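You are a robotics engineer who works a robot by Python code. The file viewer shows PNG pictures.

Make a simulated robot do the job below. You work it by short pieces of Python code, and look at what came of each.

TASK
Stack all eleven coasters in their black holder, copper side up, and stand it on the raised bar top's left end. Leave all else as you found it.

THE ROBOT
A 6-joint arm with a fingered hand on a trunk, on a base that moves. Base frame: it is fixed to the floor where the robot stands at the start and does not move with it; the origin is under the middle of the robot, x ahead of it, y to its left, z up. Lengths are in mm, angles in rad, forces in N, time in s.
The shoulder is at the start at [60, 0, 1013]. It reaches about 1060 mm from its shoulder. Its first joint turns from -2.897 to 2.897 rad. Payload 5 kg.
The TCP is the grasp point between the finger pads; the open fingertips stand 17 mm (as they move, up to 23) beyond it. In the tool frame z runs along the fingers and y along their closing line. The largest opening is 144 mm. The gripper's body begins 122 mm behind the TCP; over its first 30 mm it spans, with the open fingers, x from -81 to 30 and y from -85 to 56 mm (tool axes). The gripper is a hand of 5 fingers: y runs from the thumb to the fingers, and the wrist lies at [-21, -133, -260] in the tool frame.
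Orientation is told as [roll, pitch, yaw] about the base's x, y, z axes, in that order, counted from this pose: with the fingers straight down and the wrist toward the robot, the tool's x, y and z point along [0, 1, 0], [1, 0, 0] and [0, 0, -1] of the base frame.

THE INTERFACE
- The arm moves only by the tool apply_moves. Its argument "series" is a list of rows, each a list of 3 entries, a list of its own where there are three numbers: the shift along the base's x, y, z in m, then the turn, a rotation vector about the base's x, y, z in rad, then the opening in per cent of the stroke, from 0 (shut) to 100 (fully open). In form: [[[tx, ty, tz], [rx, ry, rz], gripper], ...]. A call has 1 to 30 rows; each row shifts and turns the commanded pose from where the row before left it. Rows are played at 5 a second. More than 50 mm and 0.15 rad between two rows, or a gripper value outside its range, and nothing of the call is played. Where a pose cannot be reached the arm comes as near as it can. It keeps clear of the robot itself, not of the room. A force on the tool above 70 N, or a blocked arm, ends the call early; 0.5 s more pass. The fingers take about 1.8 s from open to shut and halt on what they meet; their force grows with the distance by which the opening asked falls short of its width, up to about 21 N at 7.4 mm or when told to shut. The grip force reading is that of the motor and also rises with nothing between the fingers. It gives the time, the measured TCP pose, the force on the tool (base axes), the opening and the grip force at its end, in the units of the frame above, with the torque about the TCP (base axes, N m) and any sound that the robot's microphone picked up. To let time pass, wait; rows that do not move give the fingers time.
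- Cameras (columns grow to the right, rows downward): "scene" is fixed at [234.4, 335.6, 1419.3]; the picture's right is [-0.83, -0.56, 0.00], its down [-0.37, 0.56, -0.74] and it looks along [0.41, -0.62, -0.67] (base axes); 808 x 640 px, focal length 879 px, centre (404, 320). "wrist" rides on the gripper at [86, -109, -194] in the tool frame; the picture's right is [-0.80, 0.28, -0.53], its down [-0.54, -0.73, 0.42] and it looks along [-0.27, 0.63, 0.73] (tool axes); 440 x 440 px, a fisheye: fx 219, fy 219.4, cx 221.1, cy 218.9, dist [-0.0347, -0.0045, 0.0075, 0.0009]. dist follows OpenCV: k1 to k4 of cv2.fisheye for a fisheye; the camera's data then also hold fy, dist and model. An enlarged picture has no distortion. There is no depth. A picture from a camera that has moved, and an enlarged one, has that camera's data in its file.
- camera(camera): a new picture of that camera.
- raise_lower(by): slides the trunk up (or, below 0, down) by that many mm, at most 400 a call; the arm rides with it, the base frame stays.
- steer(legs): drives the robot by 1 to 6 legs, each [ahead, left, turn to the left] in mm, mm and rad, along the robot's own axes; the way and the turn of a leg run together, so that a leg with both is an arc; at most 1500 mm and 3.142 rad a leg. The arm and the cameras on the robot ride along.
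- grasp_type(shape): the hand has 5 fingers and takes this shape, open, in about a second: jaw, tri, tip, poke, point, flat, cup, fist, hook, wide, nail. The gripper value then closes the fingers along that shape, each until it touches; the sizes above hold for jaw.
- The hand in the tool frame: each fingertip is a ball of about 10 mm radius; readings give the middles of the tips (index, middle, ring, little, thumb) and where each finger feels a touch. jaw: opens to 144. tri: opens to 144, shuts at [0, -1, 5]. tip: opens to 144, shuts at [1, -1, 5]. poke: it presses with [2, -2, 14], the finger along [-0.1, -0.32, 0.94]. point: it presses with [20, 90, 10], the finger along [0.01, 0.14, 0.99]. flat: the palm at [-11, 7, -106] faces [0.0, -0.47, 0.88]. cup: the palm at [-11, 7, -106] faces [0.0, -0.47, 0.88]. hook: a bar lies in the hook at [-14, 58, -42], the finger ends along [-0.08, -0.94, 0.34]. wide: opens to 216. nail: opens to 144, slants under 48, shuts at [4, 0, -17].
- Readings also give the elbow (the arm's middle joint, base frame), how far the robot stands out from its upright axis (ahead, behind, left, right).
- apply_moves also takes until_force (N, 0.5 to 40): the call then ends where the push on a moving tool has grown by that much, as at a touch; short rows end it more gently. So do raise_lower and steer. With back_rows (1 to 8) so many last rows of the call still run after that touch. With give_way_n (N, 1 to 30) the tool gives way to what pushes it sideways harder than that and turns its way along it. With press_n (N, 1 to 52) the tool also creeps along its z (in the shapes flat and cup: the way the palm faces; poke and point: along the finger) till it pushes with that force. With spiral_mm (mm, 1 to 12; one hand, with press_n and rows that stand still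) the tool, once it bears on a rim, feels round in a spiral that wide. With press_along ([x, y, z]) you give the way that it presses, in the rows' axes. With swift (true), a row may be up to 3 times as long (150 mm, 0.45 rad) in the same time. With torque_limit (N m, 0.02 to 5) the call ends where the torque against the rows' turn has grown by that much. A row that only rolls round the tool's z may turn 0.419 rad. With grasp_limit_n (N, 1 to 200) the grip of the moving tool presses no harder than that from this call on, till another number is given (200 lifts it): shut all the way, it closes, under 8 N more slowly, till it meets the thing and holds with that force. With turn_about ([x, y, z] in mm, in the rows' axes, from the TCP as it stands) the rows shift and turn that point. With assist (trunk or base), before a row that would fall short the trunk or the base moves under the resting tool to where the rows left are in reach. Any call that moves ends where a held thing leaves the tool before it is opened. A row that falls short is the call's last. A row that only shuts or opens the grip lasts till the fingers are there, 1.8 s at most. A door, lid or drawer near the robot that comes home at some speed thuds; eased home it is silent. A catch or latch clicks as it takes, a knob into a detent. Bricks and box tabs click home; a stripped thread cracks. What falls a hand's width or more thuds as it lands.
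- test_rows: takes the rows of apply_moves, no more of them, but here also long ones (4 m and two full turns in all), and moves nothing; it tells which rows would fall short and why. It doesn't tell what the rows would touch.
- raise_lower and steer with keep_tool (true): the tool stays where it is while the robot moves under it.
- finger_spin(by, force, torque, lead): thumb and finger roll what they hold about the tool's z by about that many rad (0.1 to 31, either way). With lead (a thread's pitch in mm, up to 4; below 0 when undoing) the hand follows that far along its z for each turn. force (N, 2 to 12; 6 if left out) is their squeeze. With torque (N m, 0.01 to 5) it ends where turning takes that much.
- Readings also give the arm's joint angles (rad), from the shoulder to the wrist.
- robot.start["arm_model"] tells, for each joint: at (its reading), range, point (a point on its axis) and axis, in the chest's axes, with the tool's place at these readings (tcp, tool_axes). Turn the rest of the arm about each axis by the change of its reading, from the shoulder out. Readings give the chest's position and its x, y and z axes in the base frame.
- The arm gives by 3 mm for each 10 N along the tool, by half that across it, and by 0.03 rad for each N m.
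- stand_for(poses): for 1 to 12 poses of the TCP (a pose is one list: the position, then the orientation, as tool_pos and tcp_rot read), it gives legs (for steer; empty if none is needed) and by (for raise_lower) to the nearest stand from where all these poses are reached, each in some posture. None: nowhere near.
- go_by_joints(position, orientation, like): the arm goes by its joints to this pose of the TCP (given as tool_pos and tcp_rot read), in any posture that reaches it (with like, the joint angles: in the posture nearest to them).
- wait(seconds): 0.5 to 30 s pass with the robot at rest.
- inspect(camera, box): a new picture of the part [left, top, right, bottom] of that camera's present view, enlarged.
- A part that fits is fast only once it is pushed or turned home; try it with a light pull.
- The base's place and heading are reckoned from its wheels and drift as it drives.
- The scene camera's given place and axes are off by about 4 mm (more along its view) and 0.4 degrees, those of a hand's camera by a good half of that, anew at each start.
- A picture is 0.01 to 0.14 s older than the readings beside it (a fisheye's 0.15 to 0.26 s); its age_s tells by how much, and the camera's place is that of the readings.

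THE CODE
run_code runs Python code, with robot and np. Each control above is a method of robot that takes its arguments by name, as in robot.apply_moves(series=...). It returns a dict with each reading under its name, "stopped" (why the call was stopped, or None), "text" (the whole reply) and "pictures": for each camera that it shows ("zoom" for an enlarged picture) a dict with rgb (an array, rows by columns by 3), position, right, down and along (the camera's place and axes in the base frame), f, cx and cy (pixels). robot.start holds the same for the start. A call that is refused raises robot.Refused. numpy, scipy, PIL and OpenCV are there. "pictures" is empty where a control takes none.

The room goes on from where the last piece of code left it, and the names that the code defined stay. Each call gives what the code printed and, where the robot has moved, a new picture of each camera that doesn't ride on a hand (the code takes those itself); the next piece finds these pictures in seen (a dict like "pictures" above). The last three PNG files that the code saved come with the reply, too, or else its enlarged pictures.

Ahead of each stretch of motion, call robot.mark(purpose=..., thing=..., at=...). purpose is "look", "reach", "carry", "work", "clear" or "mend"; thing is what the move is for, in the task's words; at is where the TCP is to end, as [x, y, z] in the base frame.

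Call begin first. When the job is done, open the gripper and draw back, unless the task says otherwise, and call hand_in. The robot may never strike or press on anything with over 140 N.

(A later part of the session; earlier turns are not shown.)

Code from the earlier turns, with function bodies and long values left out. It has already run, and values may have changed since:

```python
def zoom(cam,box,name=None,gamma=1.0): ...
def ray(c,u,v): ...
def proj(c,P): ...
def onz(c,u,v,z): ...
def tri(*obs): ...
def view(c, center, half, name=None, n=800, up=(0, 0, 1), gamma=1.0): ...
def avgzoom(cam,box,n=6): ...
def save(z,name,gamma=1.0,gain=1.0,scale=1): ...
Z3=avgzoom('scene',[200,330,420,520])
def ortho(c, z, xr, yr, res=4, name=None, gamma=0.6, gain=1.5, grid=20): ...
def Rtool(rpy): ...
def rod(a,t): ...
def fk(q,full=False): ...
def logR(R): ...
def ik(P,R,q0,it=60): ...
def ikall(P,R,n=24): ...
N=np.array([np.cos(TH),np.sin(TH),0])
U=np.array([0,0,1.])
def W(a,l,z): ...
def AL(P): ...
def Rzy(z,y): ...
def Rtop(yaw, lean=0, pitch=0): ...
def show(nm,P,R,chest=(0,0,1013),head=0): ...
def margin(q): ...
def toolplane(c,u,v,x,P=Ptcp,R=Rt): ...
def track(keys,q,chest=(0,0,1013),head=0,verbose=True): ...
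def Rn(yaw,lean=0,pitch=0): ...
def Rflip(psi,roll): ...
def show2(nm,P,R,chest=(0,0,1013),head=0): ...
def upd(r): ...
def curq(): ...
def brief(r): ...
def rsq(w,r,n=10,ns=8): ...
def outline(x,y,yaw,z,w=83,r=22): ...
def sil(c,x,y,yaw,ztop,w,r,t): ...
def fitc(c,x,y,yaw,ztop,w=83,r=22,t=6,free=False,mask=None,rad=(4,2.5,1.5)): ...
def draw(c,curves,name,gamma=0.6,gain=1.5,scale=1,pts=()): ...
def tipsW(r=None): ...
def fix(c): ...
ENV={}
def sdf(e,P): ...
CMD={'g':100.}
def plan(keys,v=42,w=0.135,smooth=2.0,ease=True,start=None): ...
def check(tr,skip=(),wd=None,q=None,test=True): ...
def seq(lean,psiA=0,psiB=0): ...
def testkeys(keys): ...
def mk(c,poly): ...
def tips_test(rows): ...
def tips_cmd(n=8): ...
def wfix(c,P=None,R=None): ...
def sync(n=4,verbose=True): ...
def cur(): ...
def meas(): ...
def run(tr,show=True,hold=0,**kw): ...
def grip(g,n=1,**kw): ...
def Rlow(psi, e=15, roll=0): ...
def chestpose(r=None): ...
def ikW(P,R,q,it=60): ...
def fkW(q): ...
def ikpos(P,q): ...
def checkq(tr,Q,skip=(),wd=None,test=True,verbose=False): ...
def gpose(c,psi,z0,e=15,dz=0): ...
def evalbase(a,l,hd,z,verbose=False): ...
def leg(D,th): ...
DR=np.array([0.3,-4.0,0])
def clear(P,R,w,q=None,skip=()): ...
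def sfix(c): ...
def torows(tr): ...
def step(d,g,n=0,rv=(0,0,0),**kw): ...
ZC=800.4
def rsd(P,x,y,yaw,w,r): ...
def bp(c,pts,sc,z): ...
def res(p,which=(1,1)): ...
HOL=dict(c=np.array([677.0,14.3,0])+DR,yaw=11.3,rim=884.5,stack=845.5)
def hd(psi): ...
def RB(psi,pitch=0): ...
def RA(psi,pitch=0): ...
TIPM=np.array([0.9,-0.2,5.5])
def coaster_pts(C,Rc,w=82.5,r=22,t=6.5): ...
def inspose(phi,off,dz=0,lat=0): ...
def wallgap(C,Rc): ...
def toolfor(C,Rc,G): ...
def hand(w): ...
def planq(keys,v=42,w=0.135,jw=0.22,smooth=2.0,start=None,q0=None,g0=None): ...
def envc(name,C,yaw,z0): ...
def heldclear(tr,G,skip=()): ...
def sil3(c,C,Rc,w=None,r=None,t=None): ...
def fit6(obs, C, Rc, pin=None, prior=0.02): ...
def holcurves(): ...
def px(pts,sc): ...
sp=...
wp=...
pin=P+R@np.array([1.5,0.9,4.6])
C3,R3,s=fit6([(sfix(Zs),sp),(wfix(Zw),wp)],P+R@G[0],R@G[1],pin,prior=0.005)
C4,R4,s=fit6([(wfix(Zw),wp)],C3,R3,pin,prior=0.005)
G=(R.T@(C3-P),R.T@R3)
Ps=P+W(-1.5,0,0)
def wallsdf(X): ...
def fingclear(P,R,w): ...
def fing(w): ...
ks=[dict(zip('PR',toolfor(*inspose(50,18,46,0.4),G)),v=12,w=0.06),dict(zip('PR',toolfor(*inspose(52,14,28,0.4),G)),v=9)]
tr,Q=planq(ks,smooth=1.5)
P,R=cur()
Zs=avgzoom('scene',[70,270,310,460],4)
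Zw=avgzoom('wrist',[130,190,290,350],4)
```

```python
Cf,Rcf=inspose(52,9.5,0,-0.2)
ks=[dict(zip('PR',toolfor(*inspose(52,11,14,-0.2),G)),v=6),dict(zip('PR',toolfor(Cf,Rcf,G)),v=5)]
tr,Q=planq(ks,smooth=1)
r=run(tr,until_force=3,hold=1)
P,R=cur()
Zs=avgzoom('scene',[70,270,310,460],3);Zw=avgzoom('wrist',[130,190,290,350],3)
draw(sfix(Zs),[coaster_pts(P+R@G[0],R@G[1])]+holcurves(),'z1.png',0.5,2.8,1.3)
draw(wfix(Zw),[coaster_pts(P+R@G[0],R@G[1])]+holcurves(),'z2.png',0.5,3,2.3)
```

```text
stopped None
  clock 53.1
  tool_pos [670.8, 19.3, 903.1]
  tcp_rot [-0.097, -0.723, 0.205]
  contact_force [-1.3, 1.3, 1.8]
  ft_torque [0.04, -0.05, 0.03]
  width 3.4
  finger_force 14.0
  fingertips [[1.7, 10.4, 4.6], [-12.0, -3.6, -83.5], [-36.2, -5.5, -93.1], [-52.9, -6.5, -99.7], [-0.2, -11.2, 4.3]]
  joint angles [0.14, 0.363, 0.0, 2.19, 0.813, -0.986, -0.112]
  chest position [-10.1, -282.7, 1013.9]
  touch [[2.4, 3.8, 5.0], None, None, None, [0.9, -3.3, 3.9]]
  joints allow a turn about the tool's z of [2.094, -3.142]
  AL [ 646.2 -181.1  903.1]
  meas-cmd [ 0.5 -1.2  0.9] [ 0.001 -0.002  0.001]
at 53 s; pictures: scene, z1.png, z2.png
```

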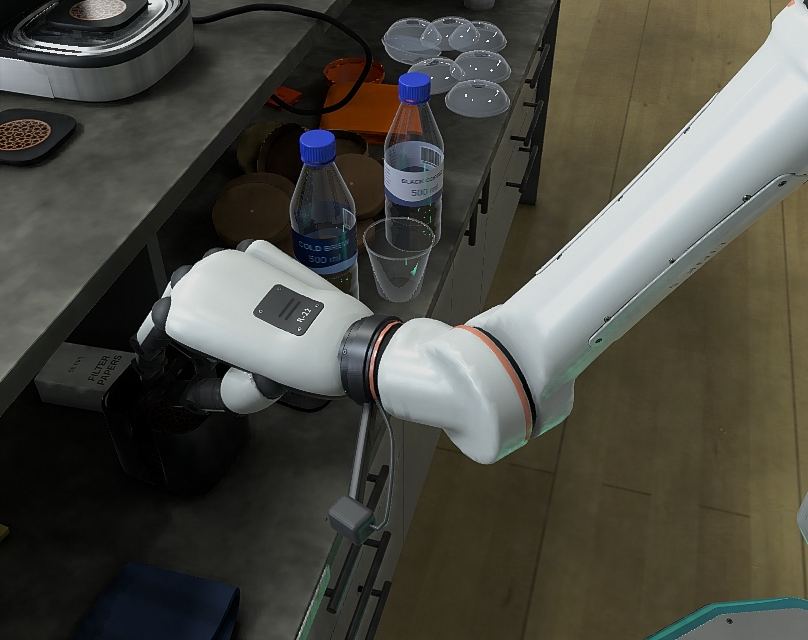

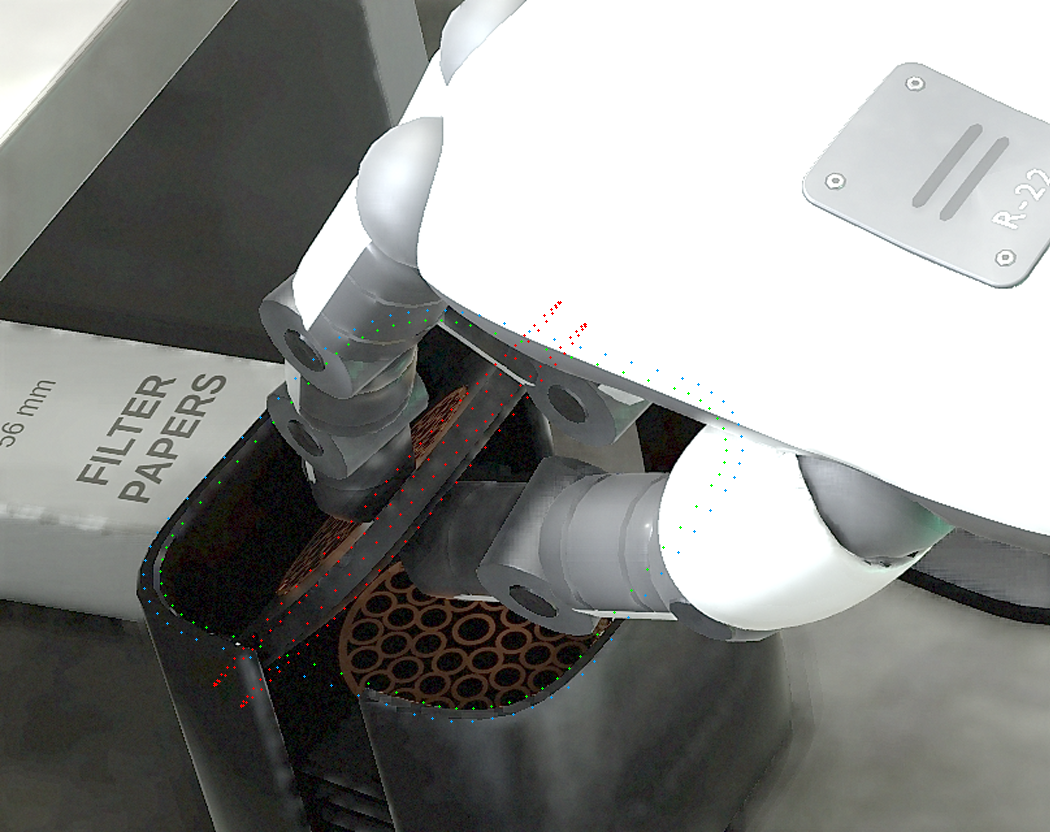

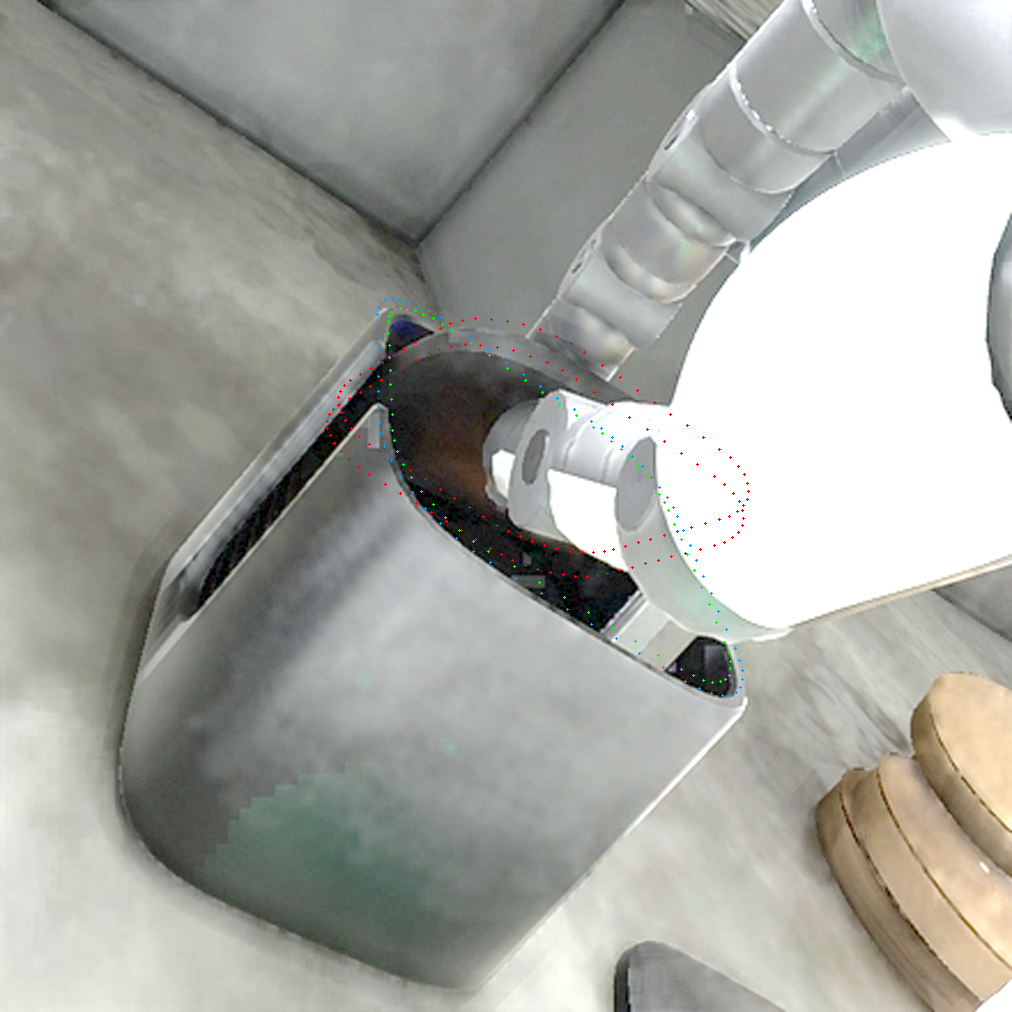

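```python
def release(Rc,d1=36,g=10,extra=25):
    P,R=cur();u_=Rc[:,0];h=u_*[1,1,0];h/=np.linalg.norm(h)
    tr=[(P,R,0),(P-1*u_,R,g),(P-2*u_,R,g)]
    tr+= [(P-s*u_,R,g) for s in (7,14,21,28,d1)]
    tr+= [(P-d1*u_-h*s*extra+U*s*extra*0.3,R,g) for s in (0.35,0.75,1)]
    return tr
tr=release(Rcf)
print([fingclear(a,b,14)[0] for a,b,c in tr],[clear(a,b,14)['bar'][0] for a,b,c in tr])
robot.mark(purpose='clear',thing='coaster in the holder',at=tr[-1][0].round().tolist())
r=run(tr,hold=1);print(r['text'][-300:])
Zs=avgzoom('scene',[80,325,270,500],4);Zw=avgzoom('wrist',[130,190,290,350],3)
draw(sfix(Zs),holcurves(),'z1.png',0.5,2.8,1.3)
draw(wfix(Zw),holcurves(),'z2.png',0.5,3,2)
```

```text
[1.9, 2.3, 2.8, 5.8, 9.8, 13.8, 17.8, 22.4, 24.1, 28.0, 31.5] [23.5, 23.4, 23.3, 23.3, 24.4, 26.8, 30.2, 33.9, 42.2, 50.2, 54.7]
  stopped None
  clock 55.9
  tool_pos [624.0, 11.2, 937.8]
  tcp_rot [-0.097, -0.722, 0.202]
  contact_force [0.5, 0.4, 0.3]
  ft_torque [-0.03, -0.01, 0.01]
  width 14.9
  finger_force 0.2
  fingertips [[1.0, 16.3, 6.0], [-12.2, -4.9, -66.9], [-34.8, -9.9, -78.8], [-51.8, -10.4, -89.2], [0.1, -18.3, 3.9]]
  joint angles [0.098, 0.188, 0.0, 2.321, 0.878, -0.958, -0.182]
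  chest position [-10.2, -282.8, 1013.9]
  joints allow a turn about the tool's z of [2.094, -3.142]
  AL [ 599.1 -174.9  937.8]
  meas-cmd [-0.  -0.  -0.3] [ 0.001 -0.001 -0.002]
n about the tool's z of: [2.094, -3.142]
trunk travel left (down, up): [-422.0, 168.0]
robot x, y, heading: [-9.9, -283.0, 0.67]
stands out: [710.0, 319.0, 319.0, 319.0]
chest position: [-10.2, -282.8, 1013.9]
chest axes: [[0.7824, 0.6227, -0.0009], [-0.6227, 0.7824, -0.0002], [0.0005, 0.0007, 1.0]]
at 56 s; pictures: scene, z1.png, z2.png
```

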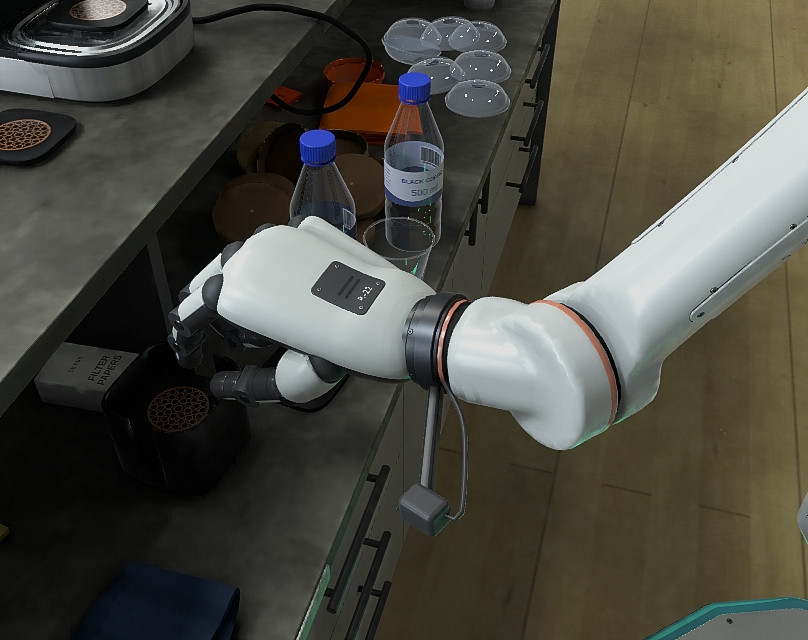

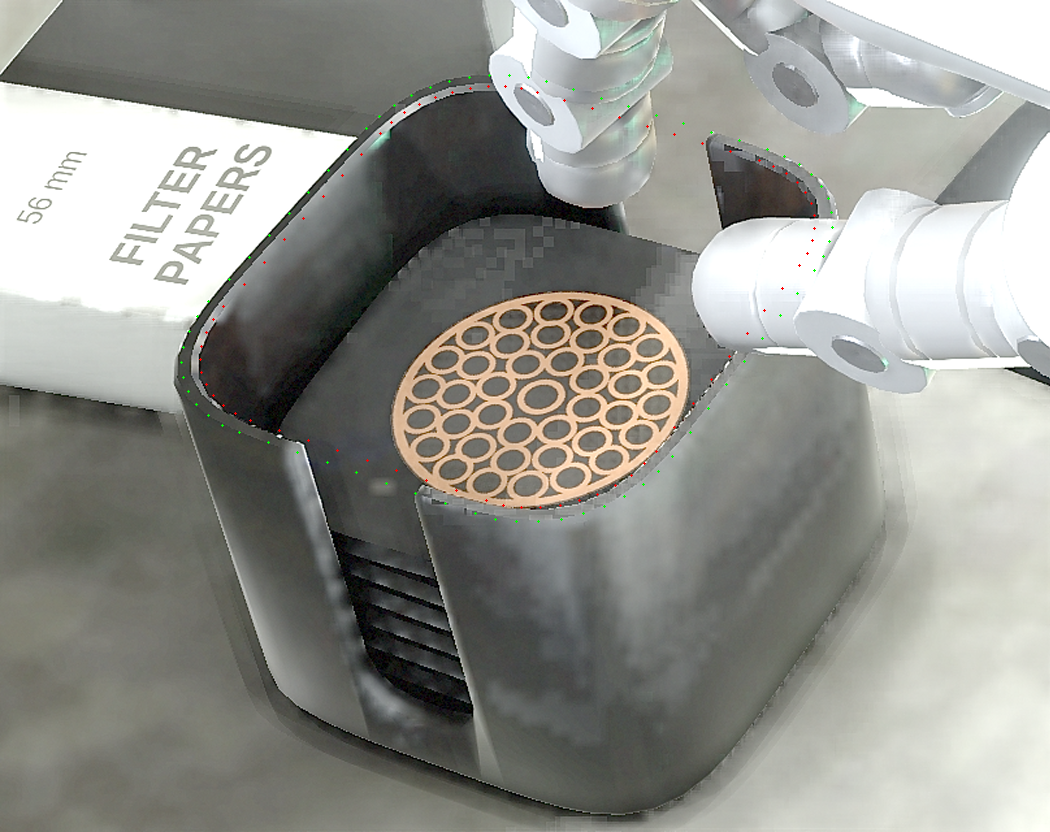

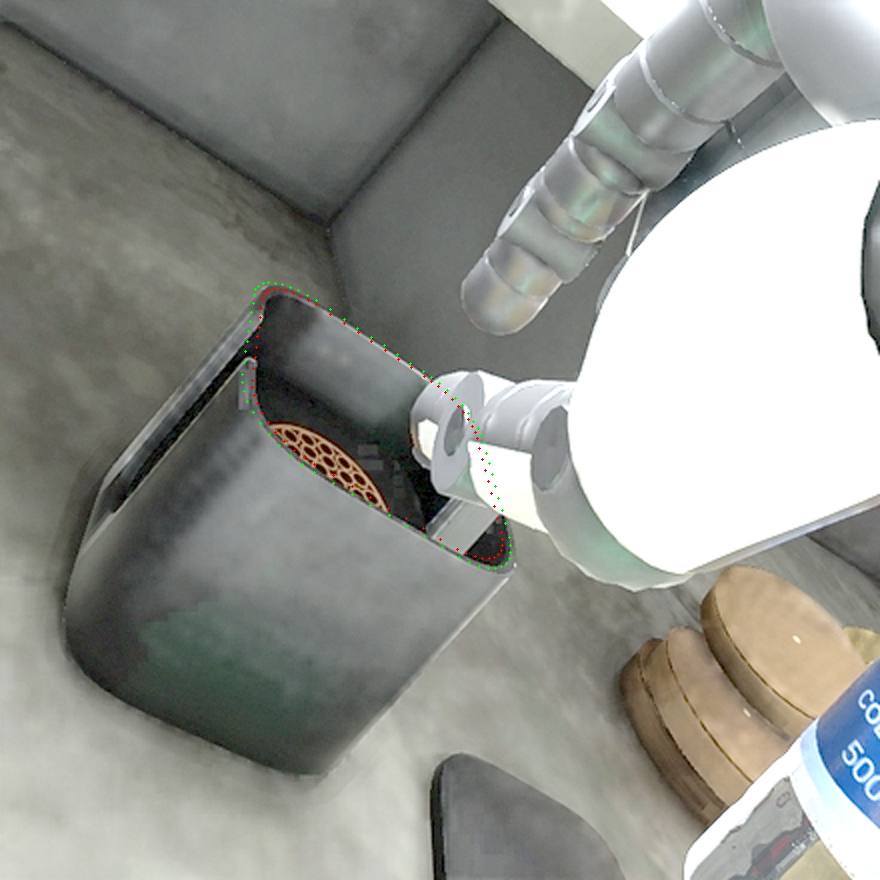

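```python
HOL['stack']=846.5+6.7;HOL['rim']=883.5;HOL['c']=HOL['c']+[0.3,-0.4,0]
def hand(w):
    s_=np.clip((140-w)/136,0,1)
    it=np.array([0.5,w/2+9,6]);tt=np.array([0,-w/2-11,4.0])
    s=[('itip',it,9.5),('iDIP',it*[1,1,0]+[2,-6+19*s_,-12],10.5),('iPIP',[5,64-28*s_,-44],11.5),('iMCP',[12,47,-108],14),('iprox',[9,55-14*s_,-76],11.5),
       ('ttip',tt,11.5),('tIP',tt*[1,1,0]+[2,8-22*s_,-23],14),('tMCP',[5,-58+13*s_,-66],17),('tmeta',[8,-48+7*s_,-100],24),('tbase',[10,-36,-133],22),
       ('mPIP',[-13,42,-50],12),('mDIP',[-13,8,-48],11),('rPIP',[-38,34,-55],12),('rDIP',[-37,6,-54],11),('lPIP',[-60,26,-68],11),('lDIP',[-55,4,-66],10),
       ('cam',[86,-109,-198],20),('wrist',[-21,-90,-200],42),('wrist2',[-21,-133,-260],48)]
    for x in (10,-14,-38,-62):
        s.append(('knuck',[x,42,-112],17));s.append(('palm',[x*0.95-1,5,-132],21));s.append(('palm',[x*0.8-4,-35,-155],24))
    return [a[0] for a in s],np.array([a[1] for a in s],float),np.array([a[2] for a in s],float)
f=fitc(sfix(Z3),648.5+DR[0],-114+DR[1],7.5,806.9,81.5,22,6.5);print(f,AL([*f[0][:2],0]))
c2=np.array([*f[0][:2],806.9]);c2y=f[0][2]
Rd=Rn(-42);IT=np.array([0.2,74,5.5])
Pd=c2+W(3,-3,8.5)-Rd@IT
cp,cR=chestpose()
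for nm,P_ in (('start',Pd),('end',Pd+W(-81,68,0))): print(nm,AL(P_),[q.round(2) for q in ikall(cR.T@(P_-cp),cR.T@Rd)])
tr,Q=planq([dict(P=Pd+[0,0,40],R=Rd,g=94,via=[(0.45,W(535,-215,925))]),dict(P=Pd+[0,0,8],R=Rd,v=18)]);checkq(tr,Q);print(Q[::2].round(2))
```

```text
(array([ 647.947, -119.224,    5.785,   81.5  ,   22.   ]), 0.43267721865335196, 71) [ 583.2 -306.5    0. ]
start [ 531.1 -260.1  820.9] [array([ 0.24,  0.29,  2.05, -1.17,  0.66,  1.49]), array([ 0.24,  0.29,  2.05,  2.31, -0.66, -1.31])]
end [ 450.1 -192.1  820.9] [array([ 0.05,  0.15,  2.26,  2.32, -0.77, -1.07]), array([ 0.05,  0.15,  2.26, -1.22,  0.77,  1.67])]
rows 12 rot 0.93 max step 25 mm 0.124 rad q_end [ 0.24  0.28  2.05  2.34 -0.68 -1.33] margin 0.22 min|q6| 0.66
 clear {'c2': (6.5, 'itip', 12), 'counter': (13.0, 'itip', 12), 'holder': (29.8, 'ttip', 0)}
 test: every row is in reach
[[ 0.1   0.19  2.32  0.87 -0.95 -0.18]
 [ 0.09  0.12  2.34  1.03 -0.85 -0.32]
 [ 0.09  0.03  2.33  1.43 -0.71 -0.67]
 [ 0.14  0.05  2.24  1.84 -0.66 -1.01]
 [ 0.2   0.15  2.12  2.24 -0.69 -1.3 ]
 [ 0.24  0.25  2.04  2.39 -0.7  -1.38]
 [ 0.24  0.28  2.05  2.34 -0.68 -1.33]]
at 56 s; pictures: scene
```

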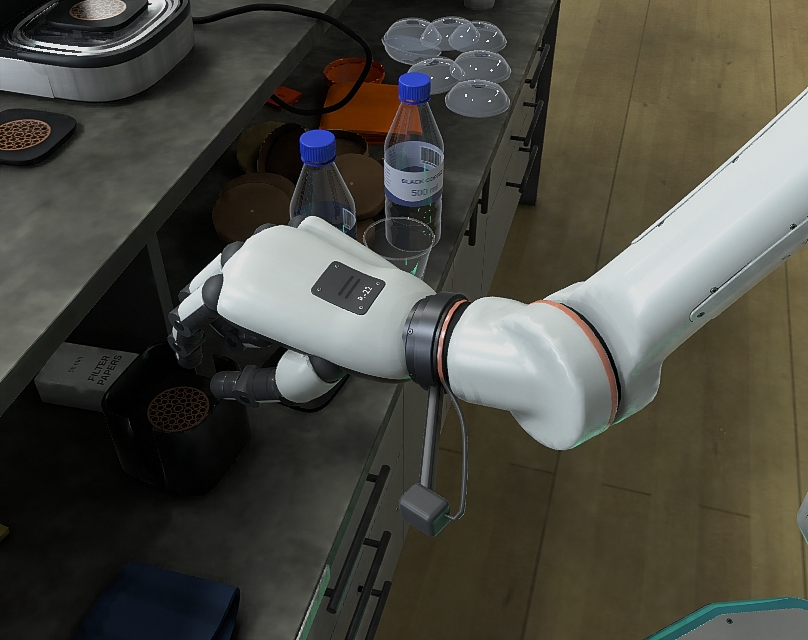

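```python
dv=W(501,-238,0)-c2*[1,1,0];Pe=Pd+dv
c2e=c2+dv;Rb=RB(-40)
Ppin=c2e-[0,0,3.25]+W(-26.5,6,0)-Rb@TIPM
envc('c2e',c2e,c2y,ZC)
for name,seed in (('minus',None),('plus',[0.24,0.29,2.05,-1.17,0.66,1.49])):
    k=dict(P=Pd+[0,0,40],R=Rd,g=94,via=[(0.45,W(545,-215,925))])
    if seed:k['seed']=seed
    print(name)
    tr,Q=planq([k,dict(P=Pd+[0,0,8],R=Rd,v=18)]);checkq(tr,Q,test=False,skip=['c2e'])
    tr1,Q1=planq([dict(P=Pd,R=Rd),dict(P=Pe,R=Rd,v=18)],start=tr[-1][:2],q0=Q[-1],g0=94);checkq(tr1,Q1,test=False,skip=['c2','c2e'])
    tr2,Q2=planq([dict(P=Pe+[0,0,22],R=Rd,v=15),dict(P=Ppin-30*N+[0,0,30],R=Rb,g=22,seed=[-0.3,0.3,2.2,-1.5,0.9,-0.8],via=[(0.35,W(480,-215,868)),(0.7,W(460,-220,860))]),dict(P=Ppin-30*N,R=Rb,v=20)],start=tr1[-1][:2],q0=Q1[-1],g0=94);checkq(tr2[2:],Q2[2:],test=False,skip=['c2']);print(Q2[::3].round(2))
```

```text
minus
rows 12 rot 0.93 max step 21 mm 0.121 rad q_end [ 0.24  0.28  2.05  2.34 -0.68 -1.33] margin 0.24 min|q6| 0.65
 clear {'c2': (6.5, 'itip', 12), 'counter': (13.0, 'itip', 12), 'holder': (29.8, 'ttip', 0)}
rows 9 rot 0.00 max step 16 mm 0.000 rad q_end [ 0.04  0.14  2.26  2.32 -0.77 -1.07] margin 0.31 min|q6| 0.67
 clear {'counter': (5.0, 'itip', 3)}
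rows 29 rot 3.46 max step 14 mm 0.135 rad q_end [-0.23  0.45  2.37 -1.87  1.03 -0.67] margin 0.14 min|q6| 0.04
 clear {'c2e': (3.3, 'itip', 23), 'counter': (20.0, 'itip', 0), 'handle': (27.8, 'itip', 29)}
[[ 0.04  0.14  2.26  2.32 -0.77 -1.07]
 [ 0.05  0.08  2.28  2.28 -0.76 -1.13]
 [ 0.12  0.    2.4   1.7  -0.5  -1.08]
 [ 0.25 -0.03  2.42  1.05 -0.22 -1.02]
 [ 0.31 -0.02  2.36  0.45  0.04 -0.97]
 [ 0.27  0.01  2.28 -0.04  0.26 -0.93]
 [ 0.17  0.06  2.22 -0.48  0.45 -0.89]
 [ 0.04  0.13  2.21 -0.88  0.62 -0.85]
 [-0.09  0.21  2.24 -1.25  0.78 -0.82]
 [-0.19  0.31  2.33 -1.62  0.94 -0.79]
 [-0.23  0.44  2.37 -1.86  1.03 -0.69]]
plus
rows 14 rot 1.30 max step 17 mm 0.134 rad q_end [ 0.24  0.28  2.05 -1.15  0.68  1.46] margin 0.18 min|q6| 0.03
 clear {'c2': (6.5, 'itip', 14), 'counter': (13.0, 'itip', 14), 'holder': (27.4, 'itip', 8)}
rows 9 rot 0.00 max step 16 mm 0.000 rad q_end [ 0.04  0.14  2.26 -1.22  0.77  1.67] margin 0.31 min|q6| 0.67
 clear {'counter': (5.0, 'itip', 3)}
rows 27 rot 3.18 max step 13 mm 0.135 rad q_end [-0.23  0.45  2.37 -1.87  1.03 -0.67] margin 0.19 min|q6| 0.79
 clear {'c2e': (0.6, 'itip', 22), 'counter': (18.7, 'itip', 18), 'handle': (27.8, 'itip', 27)}
[[ 0.04  0.14  2.26 -1.22  0.77  1.67]
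 [ 0.04  0.11  2.23 -1.19  0.81  1.52]
 [ 0.03  0.14  2.17 -1.28  0.84  1.18]
 [-0.    0.18  2.13 -1.37  0.87  0.86]
 [-0.05  0.21  2.14 -1.45  0.9   0.56]
 [-0.1   0.24  2.17 -1.52  0.93  0.28]
 [-0.15  0.27  2.21 -1.6   0.95  0.  ]
 [-0.19  0.3   2.27 -1.67  0.98 -0.27]
 [-0.22  0.33  2.33 -1.74  1.01 -0.55]
 [-0.23  0.4   2.38 -1.83  1.03 -0.73]]
at 56 s; pictures: none, as the robot has not moved
```

```python
robot.mark(purpose='reach',thing='second black-side-up coaster',at=Pd.round().tolist())
k=dict(P=Pd+[0,0,40],R=Rd,g=94,via=[(0.45,W(545,-215,925))],seed=[0.24,0.29,2.05,-1.17,0.66,1.49])
tr,Q=planq([k,dict(P=Pd+[0,0,7],R=Rd,v=18)]);checkq(tr,Q,skip=['c2e'])
r=run(tr,show=False);print(r['stopped'],r['joint angles'],r['fingertips'])
def touch(depth=11,f=2.5,v=2.5,show=True):
    P,R=cur();g=CMD['g'];tr=[(P-[0,0,z],R,g) for z in np.linspace(0,depth,int(np.ceil(depth/v))+1)]
    r=run(tr,until_force=f,show=False)
    if show: print('touch:',r['stopped'] is not None,'cmd',CMD['P'].round(1),'meas',r['tool_pos'],'F',r['contact_force'],r.get('touch'),r['fingertips'][0],r['fingertips'][4])
    return r
r=touch(12);print(Pd)
Zs=avgzoom('scene',[230,320,420,470],2);T=CMD['P']+CMD['tips']@CMD['R'].T
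draw(sfix(Zs),[outline(*c2[:2],c2y,806.9,82,22)[0]],'z1.png',0.6,1.6,1,[(T[0],9.5)])
```

```text
rows 14 rot 1.30 max step 17 mm 0.135 rad q_end [ 0.24  0.28  2.05 -1.15  0.67  1.47] margin 0.18 min|q6| 0.04
 clear {'c2': (5.5, 'itip', 14), 'counter': (12.0, 'itip', 14), 'holder': (27.5, 'itip', 8)}
 test: every row is in reach
None [0.239, 0.278, 0.0, 2.054, -1.155, 0.679, 1.47] [[-0.7, 76.6, 5.7], [-12.2, -4.9, -66.9], [-34.8, -9.9, -78.8], [-50.3, -12.1, -88.6], [0.2, -78.7, 5.3]]
sync: cmd [584.3 -90.2 819.5] was off by [-0.1  0.3  3.6] reading [584.3, -91.2, 820.3] tips [[-0.3, 77.9, 4.0], [0.2, -79.1, 4.0]]
touch: True cmd [584.3 -90.2 819.5] meas [584.3, -91.2, 820.3] F [-0.1, 0.0, 1.3] [[0.2, 78.2, 12.9], None, None, None, None] [0.1, 77.9, 4.8] [0.2, -78.7, 5.3]
[584.391 -90.455 820.9  ]
at 61 s; pictures: scene, z1.png
```

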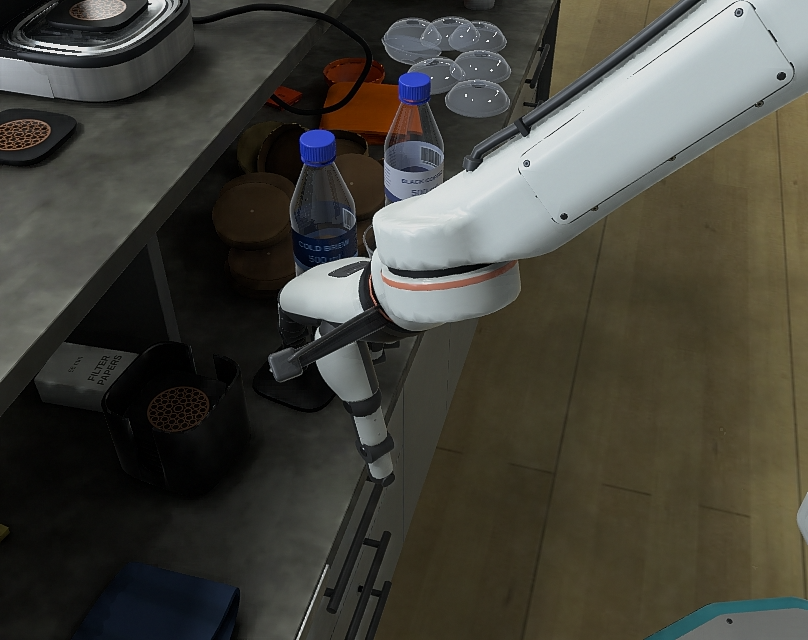

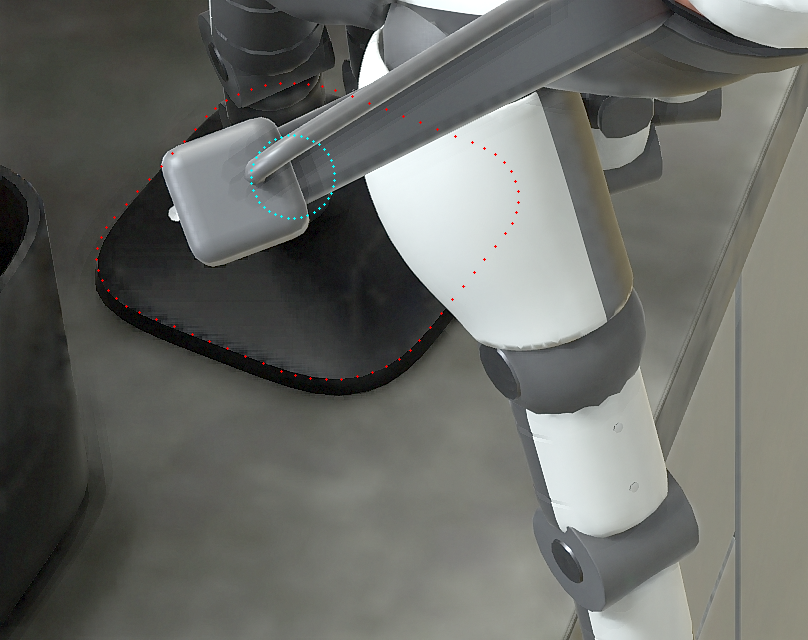

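```python
P,R=cur();g=CMD['g']
robot.mark(purpose='work',thing='second black-side-up coaster, slid over the counter edge',at=(P+dv).round().tolist())
tr=plan([(P+[0,0,-1.0],R,g,1.5),(P+dv+[0,0,-1.0],R,g,14)],smooth=1.5)
r=run(tr,hold=1)
Zw=avgzoom('wrist',[150,160,290,300],3)
c2e=c2+dv
f=fitc(wfix(Zw),*c2e[:2],c2y,806.9,82.5,22.5,6.5,rad=(8,4,2,1.5));print(f,AL([*f[0][:2],0]),c2e)
draw(wfix(Zw),[sil(wfix(Zw),*f[0][:3],806.9,82.5,22.5,6.5)[0]],'z2.png',0.55,1.6,2)
```

```text
stopped None
  clock 63.9
  tool_pos [487.7, -48.7, 822.0]
  tcp_rot [0.005, -0.018, -0.43]
  contact_force [1.0, -0.8, 5.3]
  ft_torque [-0.19, -0.4, 0.06]
  width 129.4
  finger_force 0.0
  fingertips [[0.4, 68.1, 7.1], [-12.2, -4.9, -66.9], [-34.8, -9.9, -78.8], [-50.3, -12.1, -88.6], [0.2, -78.7, 5.3]]
  joint angles [0.031, 0.14, 0.0, 2.269, -1.255, 0.777, 1.707]
  chest position [-10.5, -282.9, 1013.9]
  touch [[3.5, 73.1, 16.5], None, None, None, None]
  joints allow a turn about the tool's z of [2.967, -0.698]
  AL [ 451.2 -191.5  822. ]
  meas-cmd [2.2 0.5 3.5] [-0.003 -0.018  0.001]
(array([541.303, -73.968,   6.48 ,  82.5  ,  22.5  ]), 0.39166004635635765, 47) [ 494.8 -231.6    0. ] [549.11  -78.248 806.9  ]
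at 64 s; pictures: scene, z2.png
```

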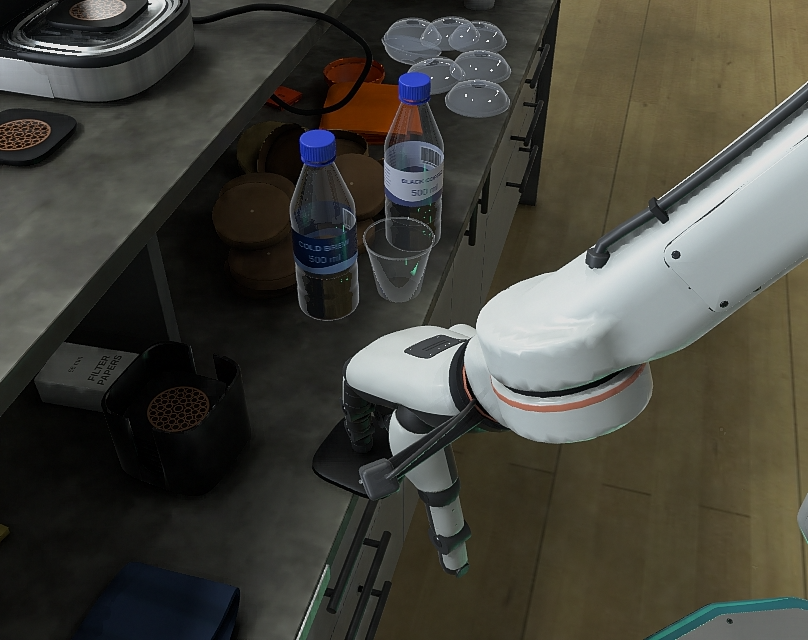

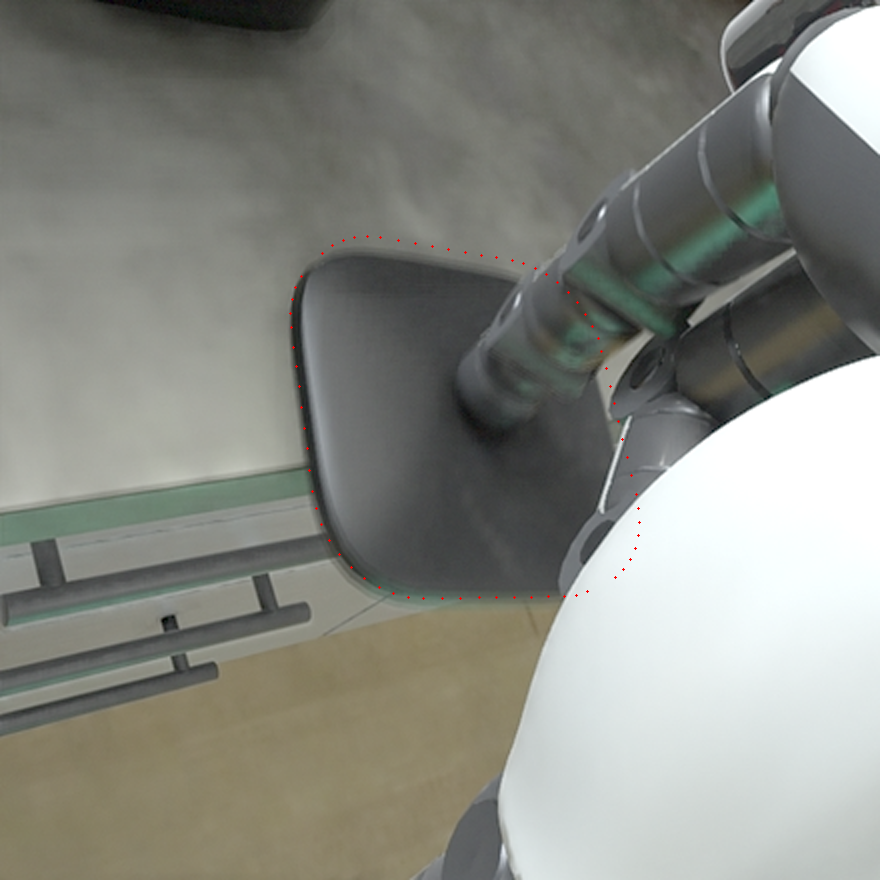

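```python
sync(2)
Zs=avgzoom('scene',[290,400,430,510],3)
f=fitc(sfix(Zs),*c2e[:2],c2y,806.9,81.5,22,6.5,rad=(8,4,2,1.5),mask=lambda P,n:(proj(sfix(Zs),P)[:,0]<330)|((proj(sfix(Zs),P)[:,1]>480)&(proj(sfix(Zs),P)[:,0]<410)));print(f,AL([*f[0][:2],0]))
draw(sfix(Zs),[sil(sfix(Zs),*f[0][:3],806.9,81.5,22,6.5)[0],np.array([W(488.1,l,ZC) for l in range(-320,-140,4)])],'z1.png',0.6,1.6,1)
Zw=avgzoom('wrist',[150,160,290,300],3);Pm,Rm=meas()
f2=fitc(wfix(Zw,Pm,Rm),*f[0][:3],806.9,82.5,22.5,6.5,rad=(4,2,1.5));print(f2,AL([*f2[0][:2],0]))
draw(wfix(Zw,Pm,Rm),[sil(wfix(Zw,Pm,Rm),*f2[0][:3],806.9,82.5,22.5,6.5)[0],np.array([W(488.1,l,ZC) for l in range(-320,-100,4)])],'z2.png',0.55,1.6,2)
```

```text
sync: cmd [485.6 -49.  818.5] was off by [0.2 0.2 0. ] reading [487.7, -48.7, 822.0] tips [[-0.1, 64.3, 8.0], [0.0, -78.9, 4.0]]
(array([538.451, -72.754,   5.621,  81.5  ,  22.   ]), 0.13905991520398214, 28) [ 492.5 -229.6    0. ]
(array([542.515, -74.798,   5.453,  82.5  ,  22.5  ]), 0.3630059945472717, 53) [ 495.7 -232.7    0. ]
at 64 s; pictures: scene, z1.png, z2.png
```

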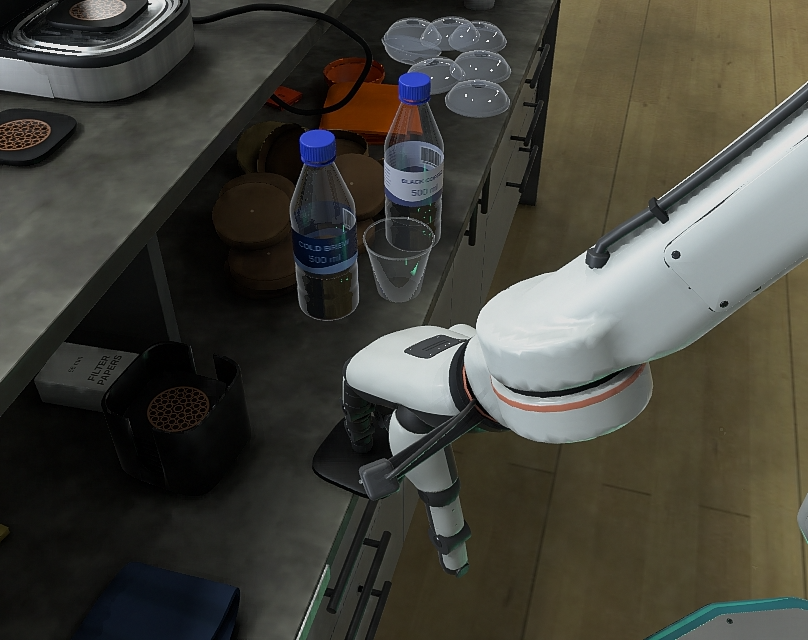

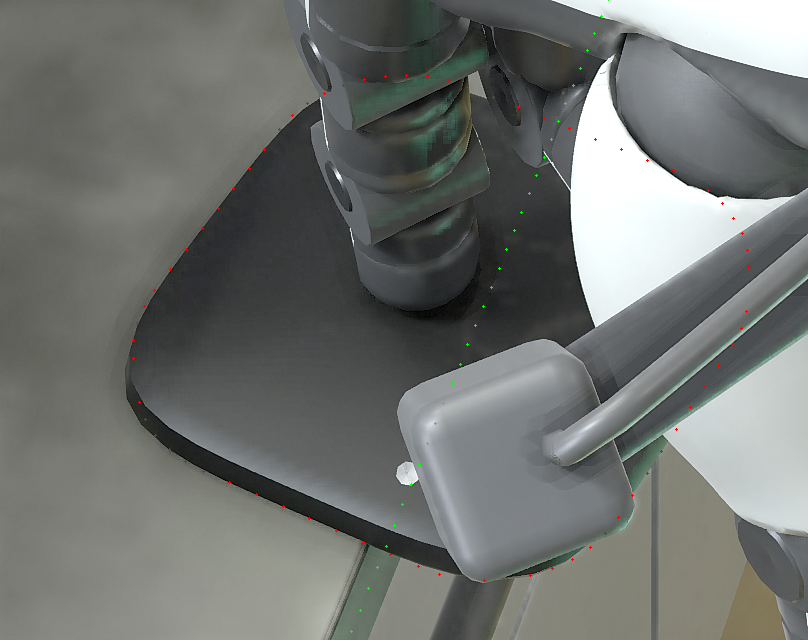

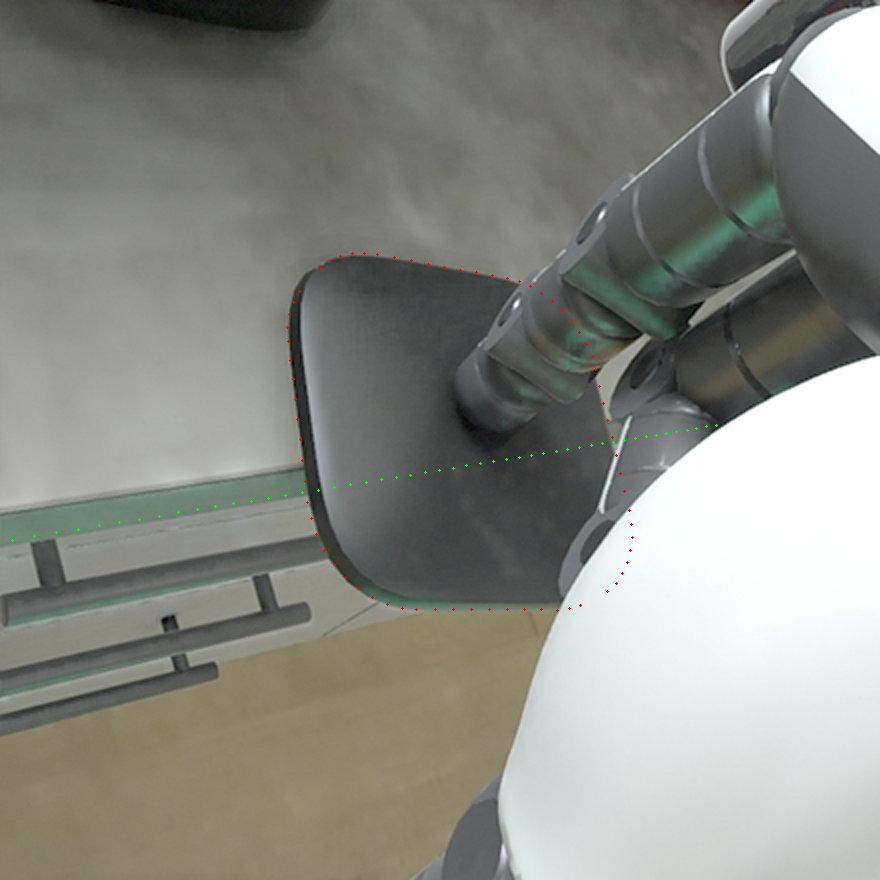

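```python
robot.mark(purpose='mend',thing='second black-side-up coaster, slid too far over the edge',at=(CMD['P']+W(11,0,0)).round().tolist())
P,R=cur();g=CMD['g']
tr=[(P+W(s,0,0),R,g) for s in (0,3,7,11)]
r=run(tr,hold=2);sync(2)
def fitscene(c,yaw,z,box,mask=None,rad=(8,4,2,1.5)):
    Zs=sfix(avgzoom('scene',box,3))
    f=fitc(Zs,c[0],c[1],yaw,z,81.5,22,6.5,rad=rad,mask=(lambda P,n:mask(proj(Zs,P))) if mask else None);print(f,AL([*f[0][:2],0]))
    draw(Zs,[sil(Zs,*f[0][:3],z,81.5,22,6.5)[0],np.array([W(491,l,ZC) for l in range(-320,-140,4)])],'z1.png',0.6,1.6,1)
    return f[0]
f=fitscene(np.array([538.5,-72.8])+8*N[:2],5.6,806.9,[290,400,430,510],lambda q:(q[:,0]<300)|((q[:,1]>450)&(q[:,0]<340)))
Zw=avgzoom('wrist',[150,160,290,300],3);Pm,Rm=meas()
f2=fitc(wfix(Zw,Pm,Rm),*f[:3],806.9,82.5,22.5,6.5,rad=(8,4,2,1.5));print(f2,AL([*f2[0][:2],0]))
draw(wfix(Zw,Pm,Rm),[sil(wfix(Zw,Pm,Rm),*f2[0][:3],806.9,82.5,22.5,6.5)[0],np.array([W(491,l,ZC) for l in range(-320,-100,4)])],'z2.png',0.55,1.6,2)
```

```text
stopped None
  clock 66.0
  tool_pos [496.6, -45.7, 819.3]
  tcp_rot [0.001, -0.013, -0.431]
  contact_force [0.1, -0.1, 6.3]
  ft_torque [-0.15, -0.38, -0.03]
  width 130.8
  finger_force 0.0
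  fingertips [[1.3, 66.4, 7.9], [-12.2, -4.9, -66.9], [-34.8, -9.9, -78.8], [-50.3, -12.1, -88.6], [0.2, -78.7, 5.3]]
  joint angles [0.042, 0.166, 0.0, 2.234, -1.244, 0.775, 1.686]
  chest position [-10.6, -282.9, 1013.9]
  mean force [-1.01, -0.15, 5.93]
  touch [[1.7, 66.1, 14.8], None, None, None, None]
  joints allow a turn about the tool's z of [2.967, -0.524]
  AL [ 460.5 -191.3  819.3]
  meas-cmd [0.4 0.  0.8] [-0.005 -0.012  0.   ]
sync: cmd [496.2 -45.7 818.5] was off by [0. 0. 0.] reading [496.6, -45.7, 819.3] tips [[0.8, 67.1, 8.0], [0.2, -79.0, 4.0]]
(array([551.648, -70.605,   5.759,  81.5  ,  22.   ]), 0.15034085698173028, 29) [ 505.7 -231.5    0. ]
(array([552.637, -71.715,   6.605,  82.5  ,  22.5  ]), 0.43281108149652225, 52) [ 506.3 -232.8    0. ]
at 66 s; pictures: scene, z1.png, z2.png
```

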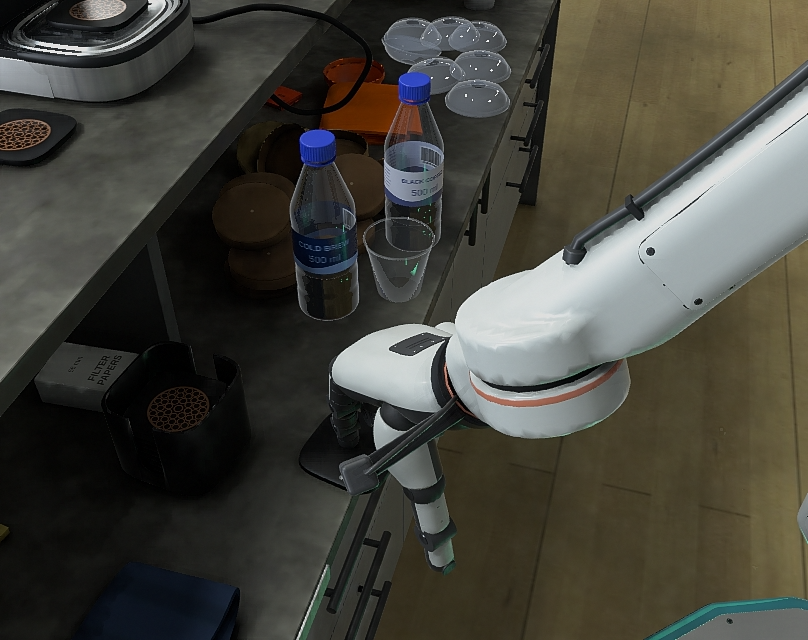

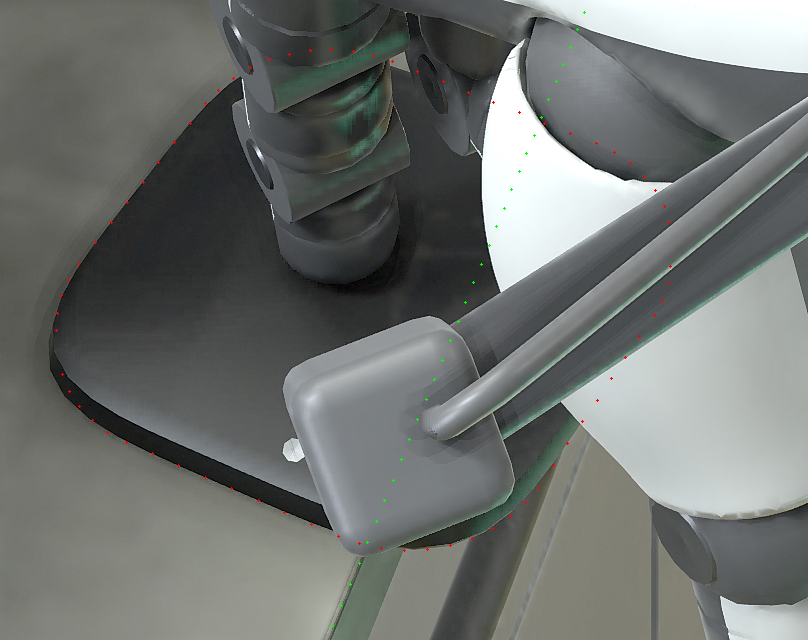

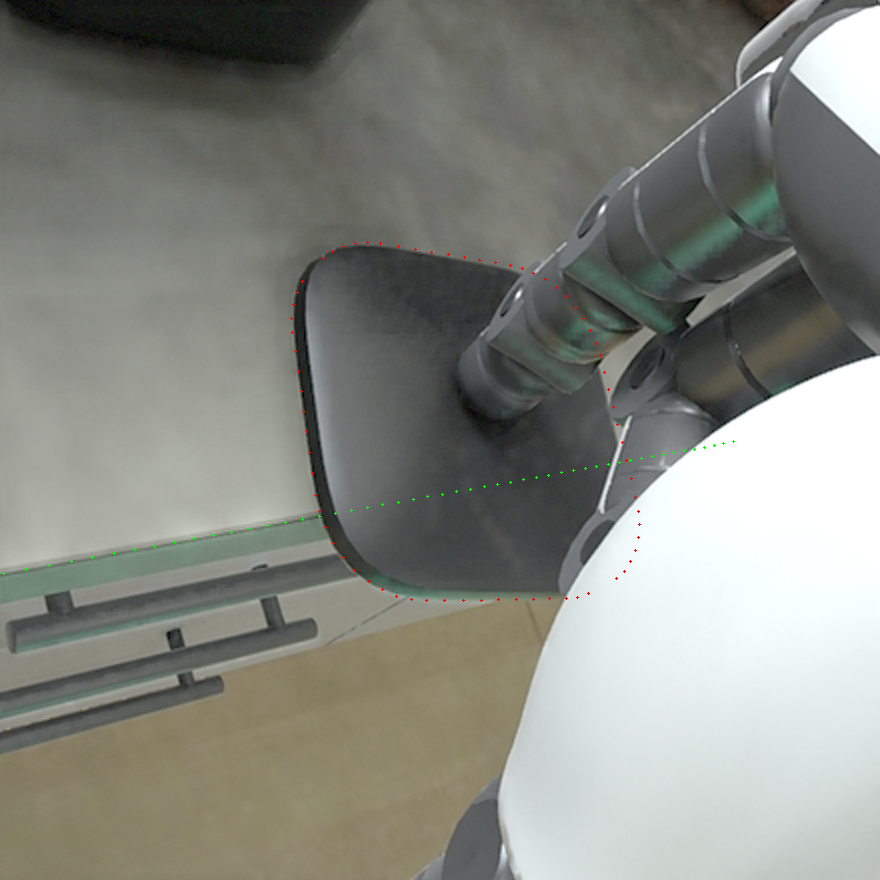

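```python
AC=491;ENV['counter']=('box',(AC+0.9,-1500,0),(1100,1500,ZC));ENV.pop('c2',None)
c2e=np.array([552,-71,ZC+3.25]);c2y=6.0;envc('c2e',c2e,c2y,ZC)
Rb=RB(-40);Ppin=c2e+W(-28,-6,0.8)-Rb@TIPM
P,R=cur()
tr,Q=planq([dict(P=P+[0,0,24],R=R,v=18),dict(P=Ppin+W(-38,6,30),R=Rb,g=22,seed=[-0.3,0.3,2.2,-1.5,0.9,-0.8],via=[(0.35,W(470,-205,872)),(0.7,W(446,-215,866))]),dict(P=Ppin+W(-34,6,0),R=Rb,v=20)],smooth=1.5)
checkq(tr[2:],Q[2:],test=False);print(robot.test_rows(series=torows(tr))['text'][:60],len(tr),[AL(t[0]) for t in tr[:3]],[round(t[2]) for t in tr])
```

```text
rows 26 rot 3.17 max step 17 mm 0.135 rad q_end [-0.23  0.45  2.37 -1.87  1.03 -0.68] margin 0.18 min|q6| 0.80
 clear {'c2e': (12.1, 'itip', 21), 'counter': (24.0, 'itip', 0), 'handle': (28.8, 'itip', 26)}
every row is in reach
fingertips at the last pose, as now be 29 [array([ 460.2, -191.2,  818.5]), array([ 460.3, -191.2,  824.8]), array([ 460.8, -191.5,  839.6])] [94, 94, 93, 91, 87, 84, 80, 77, 74, 71, 68, 65, 62, 59, 56, 53, 50, 47, 44, 41, 39, 36, 33, 30, 27, 24, 22, 22, 22]
at 66 s; pictures: scene
```

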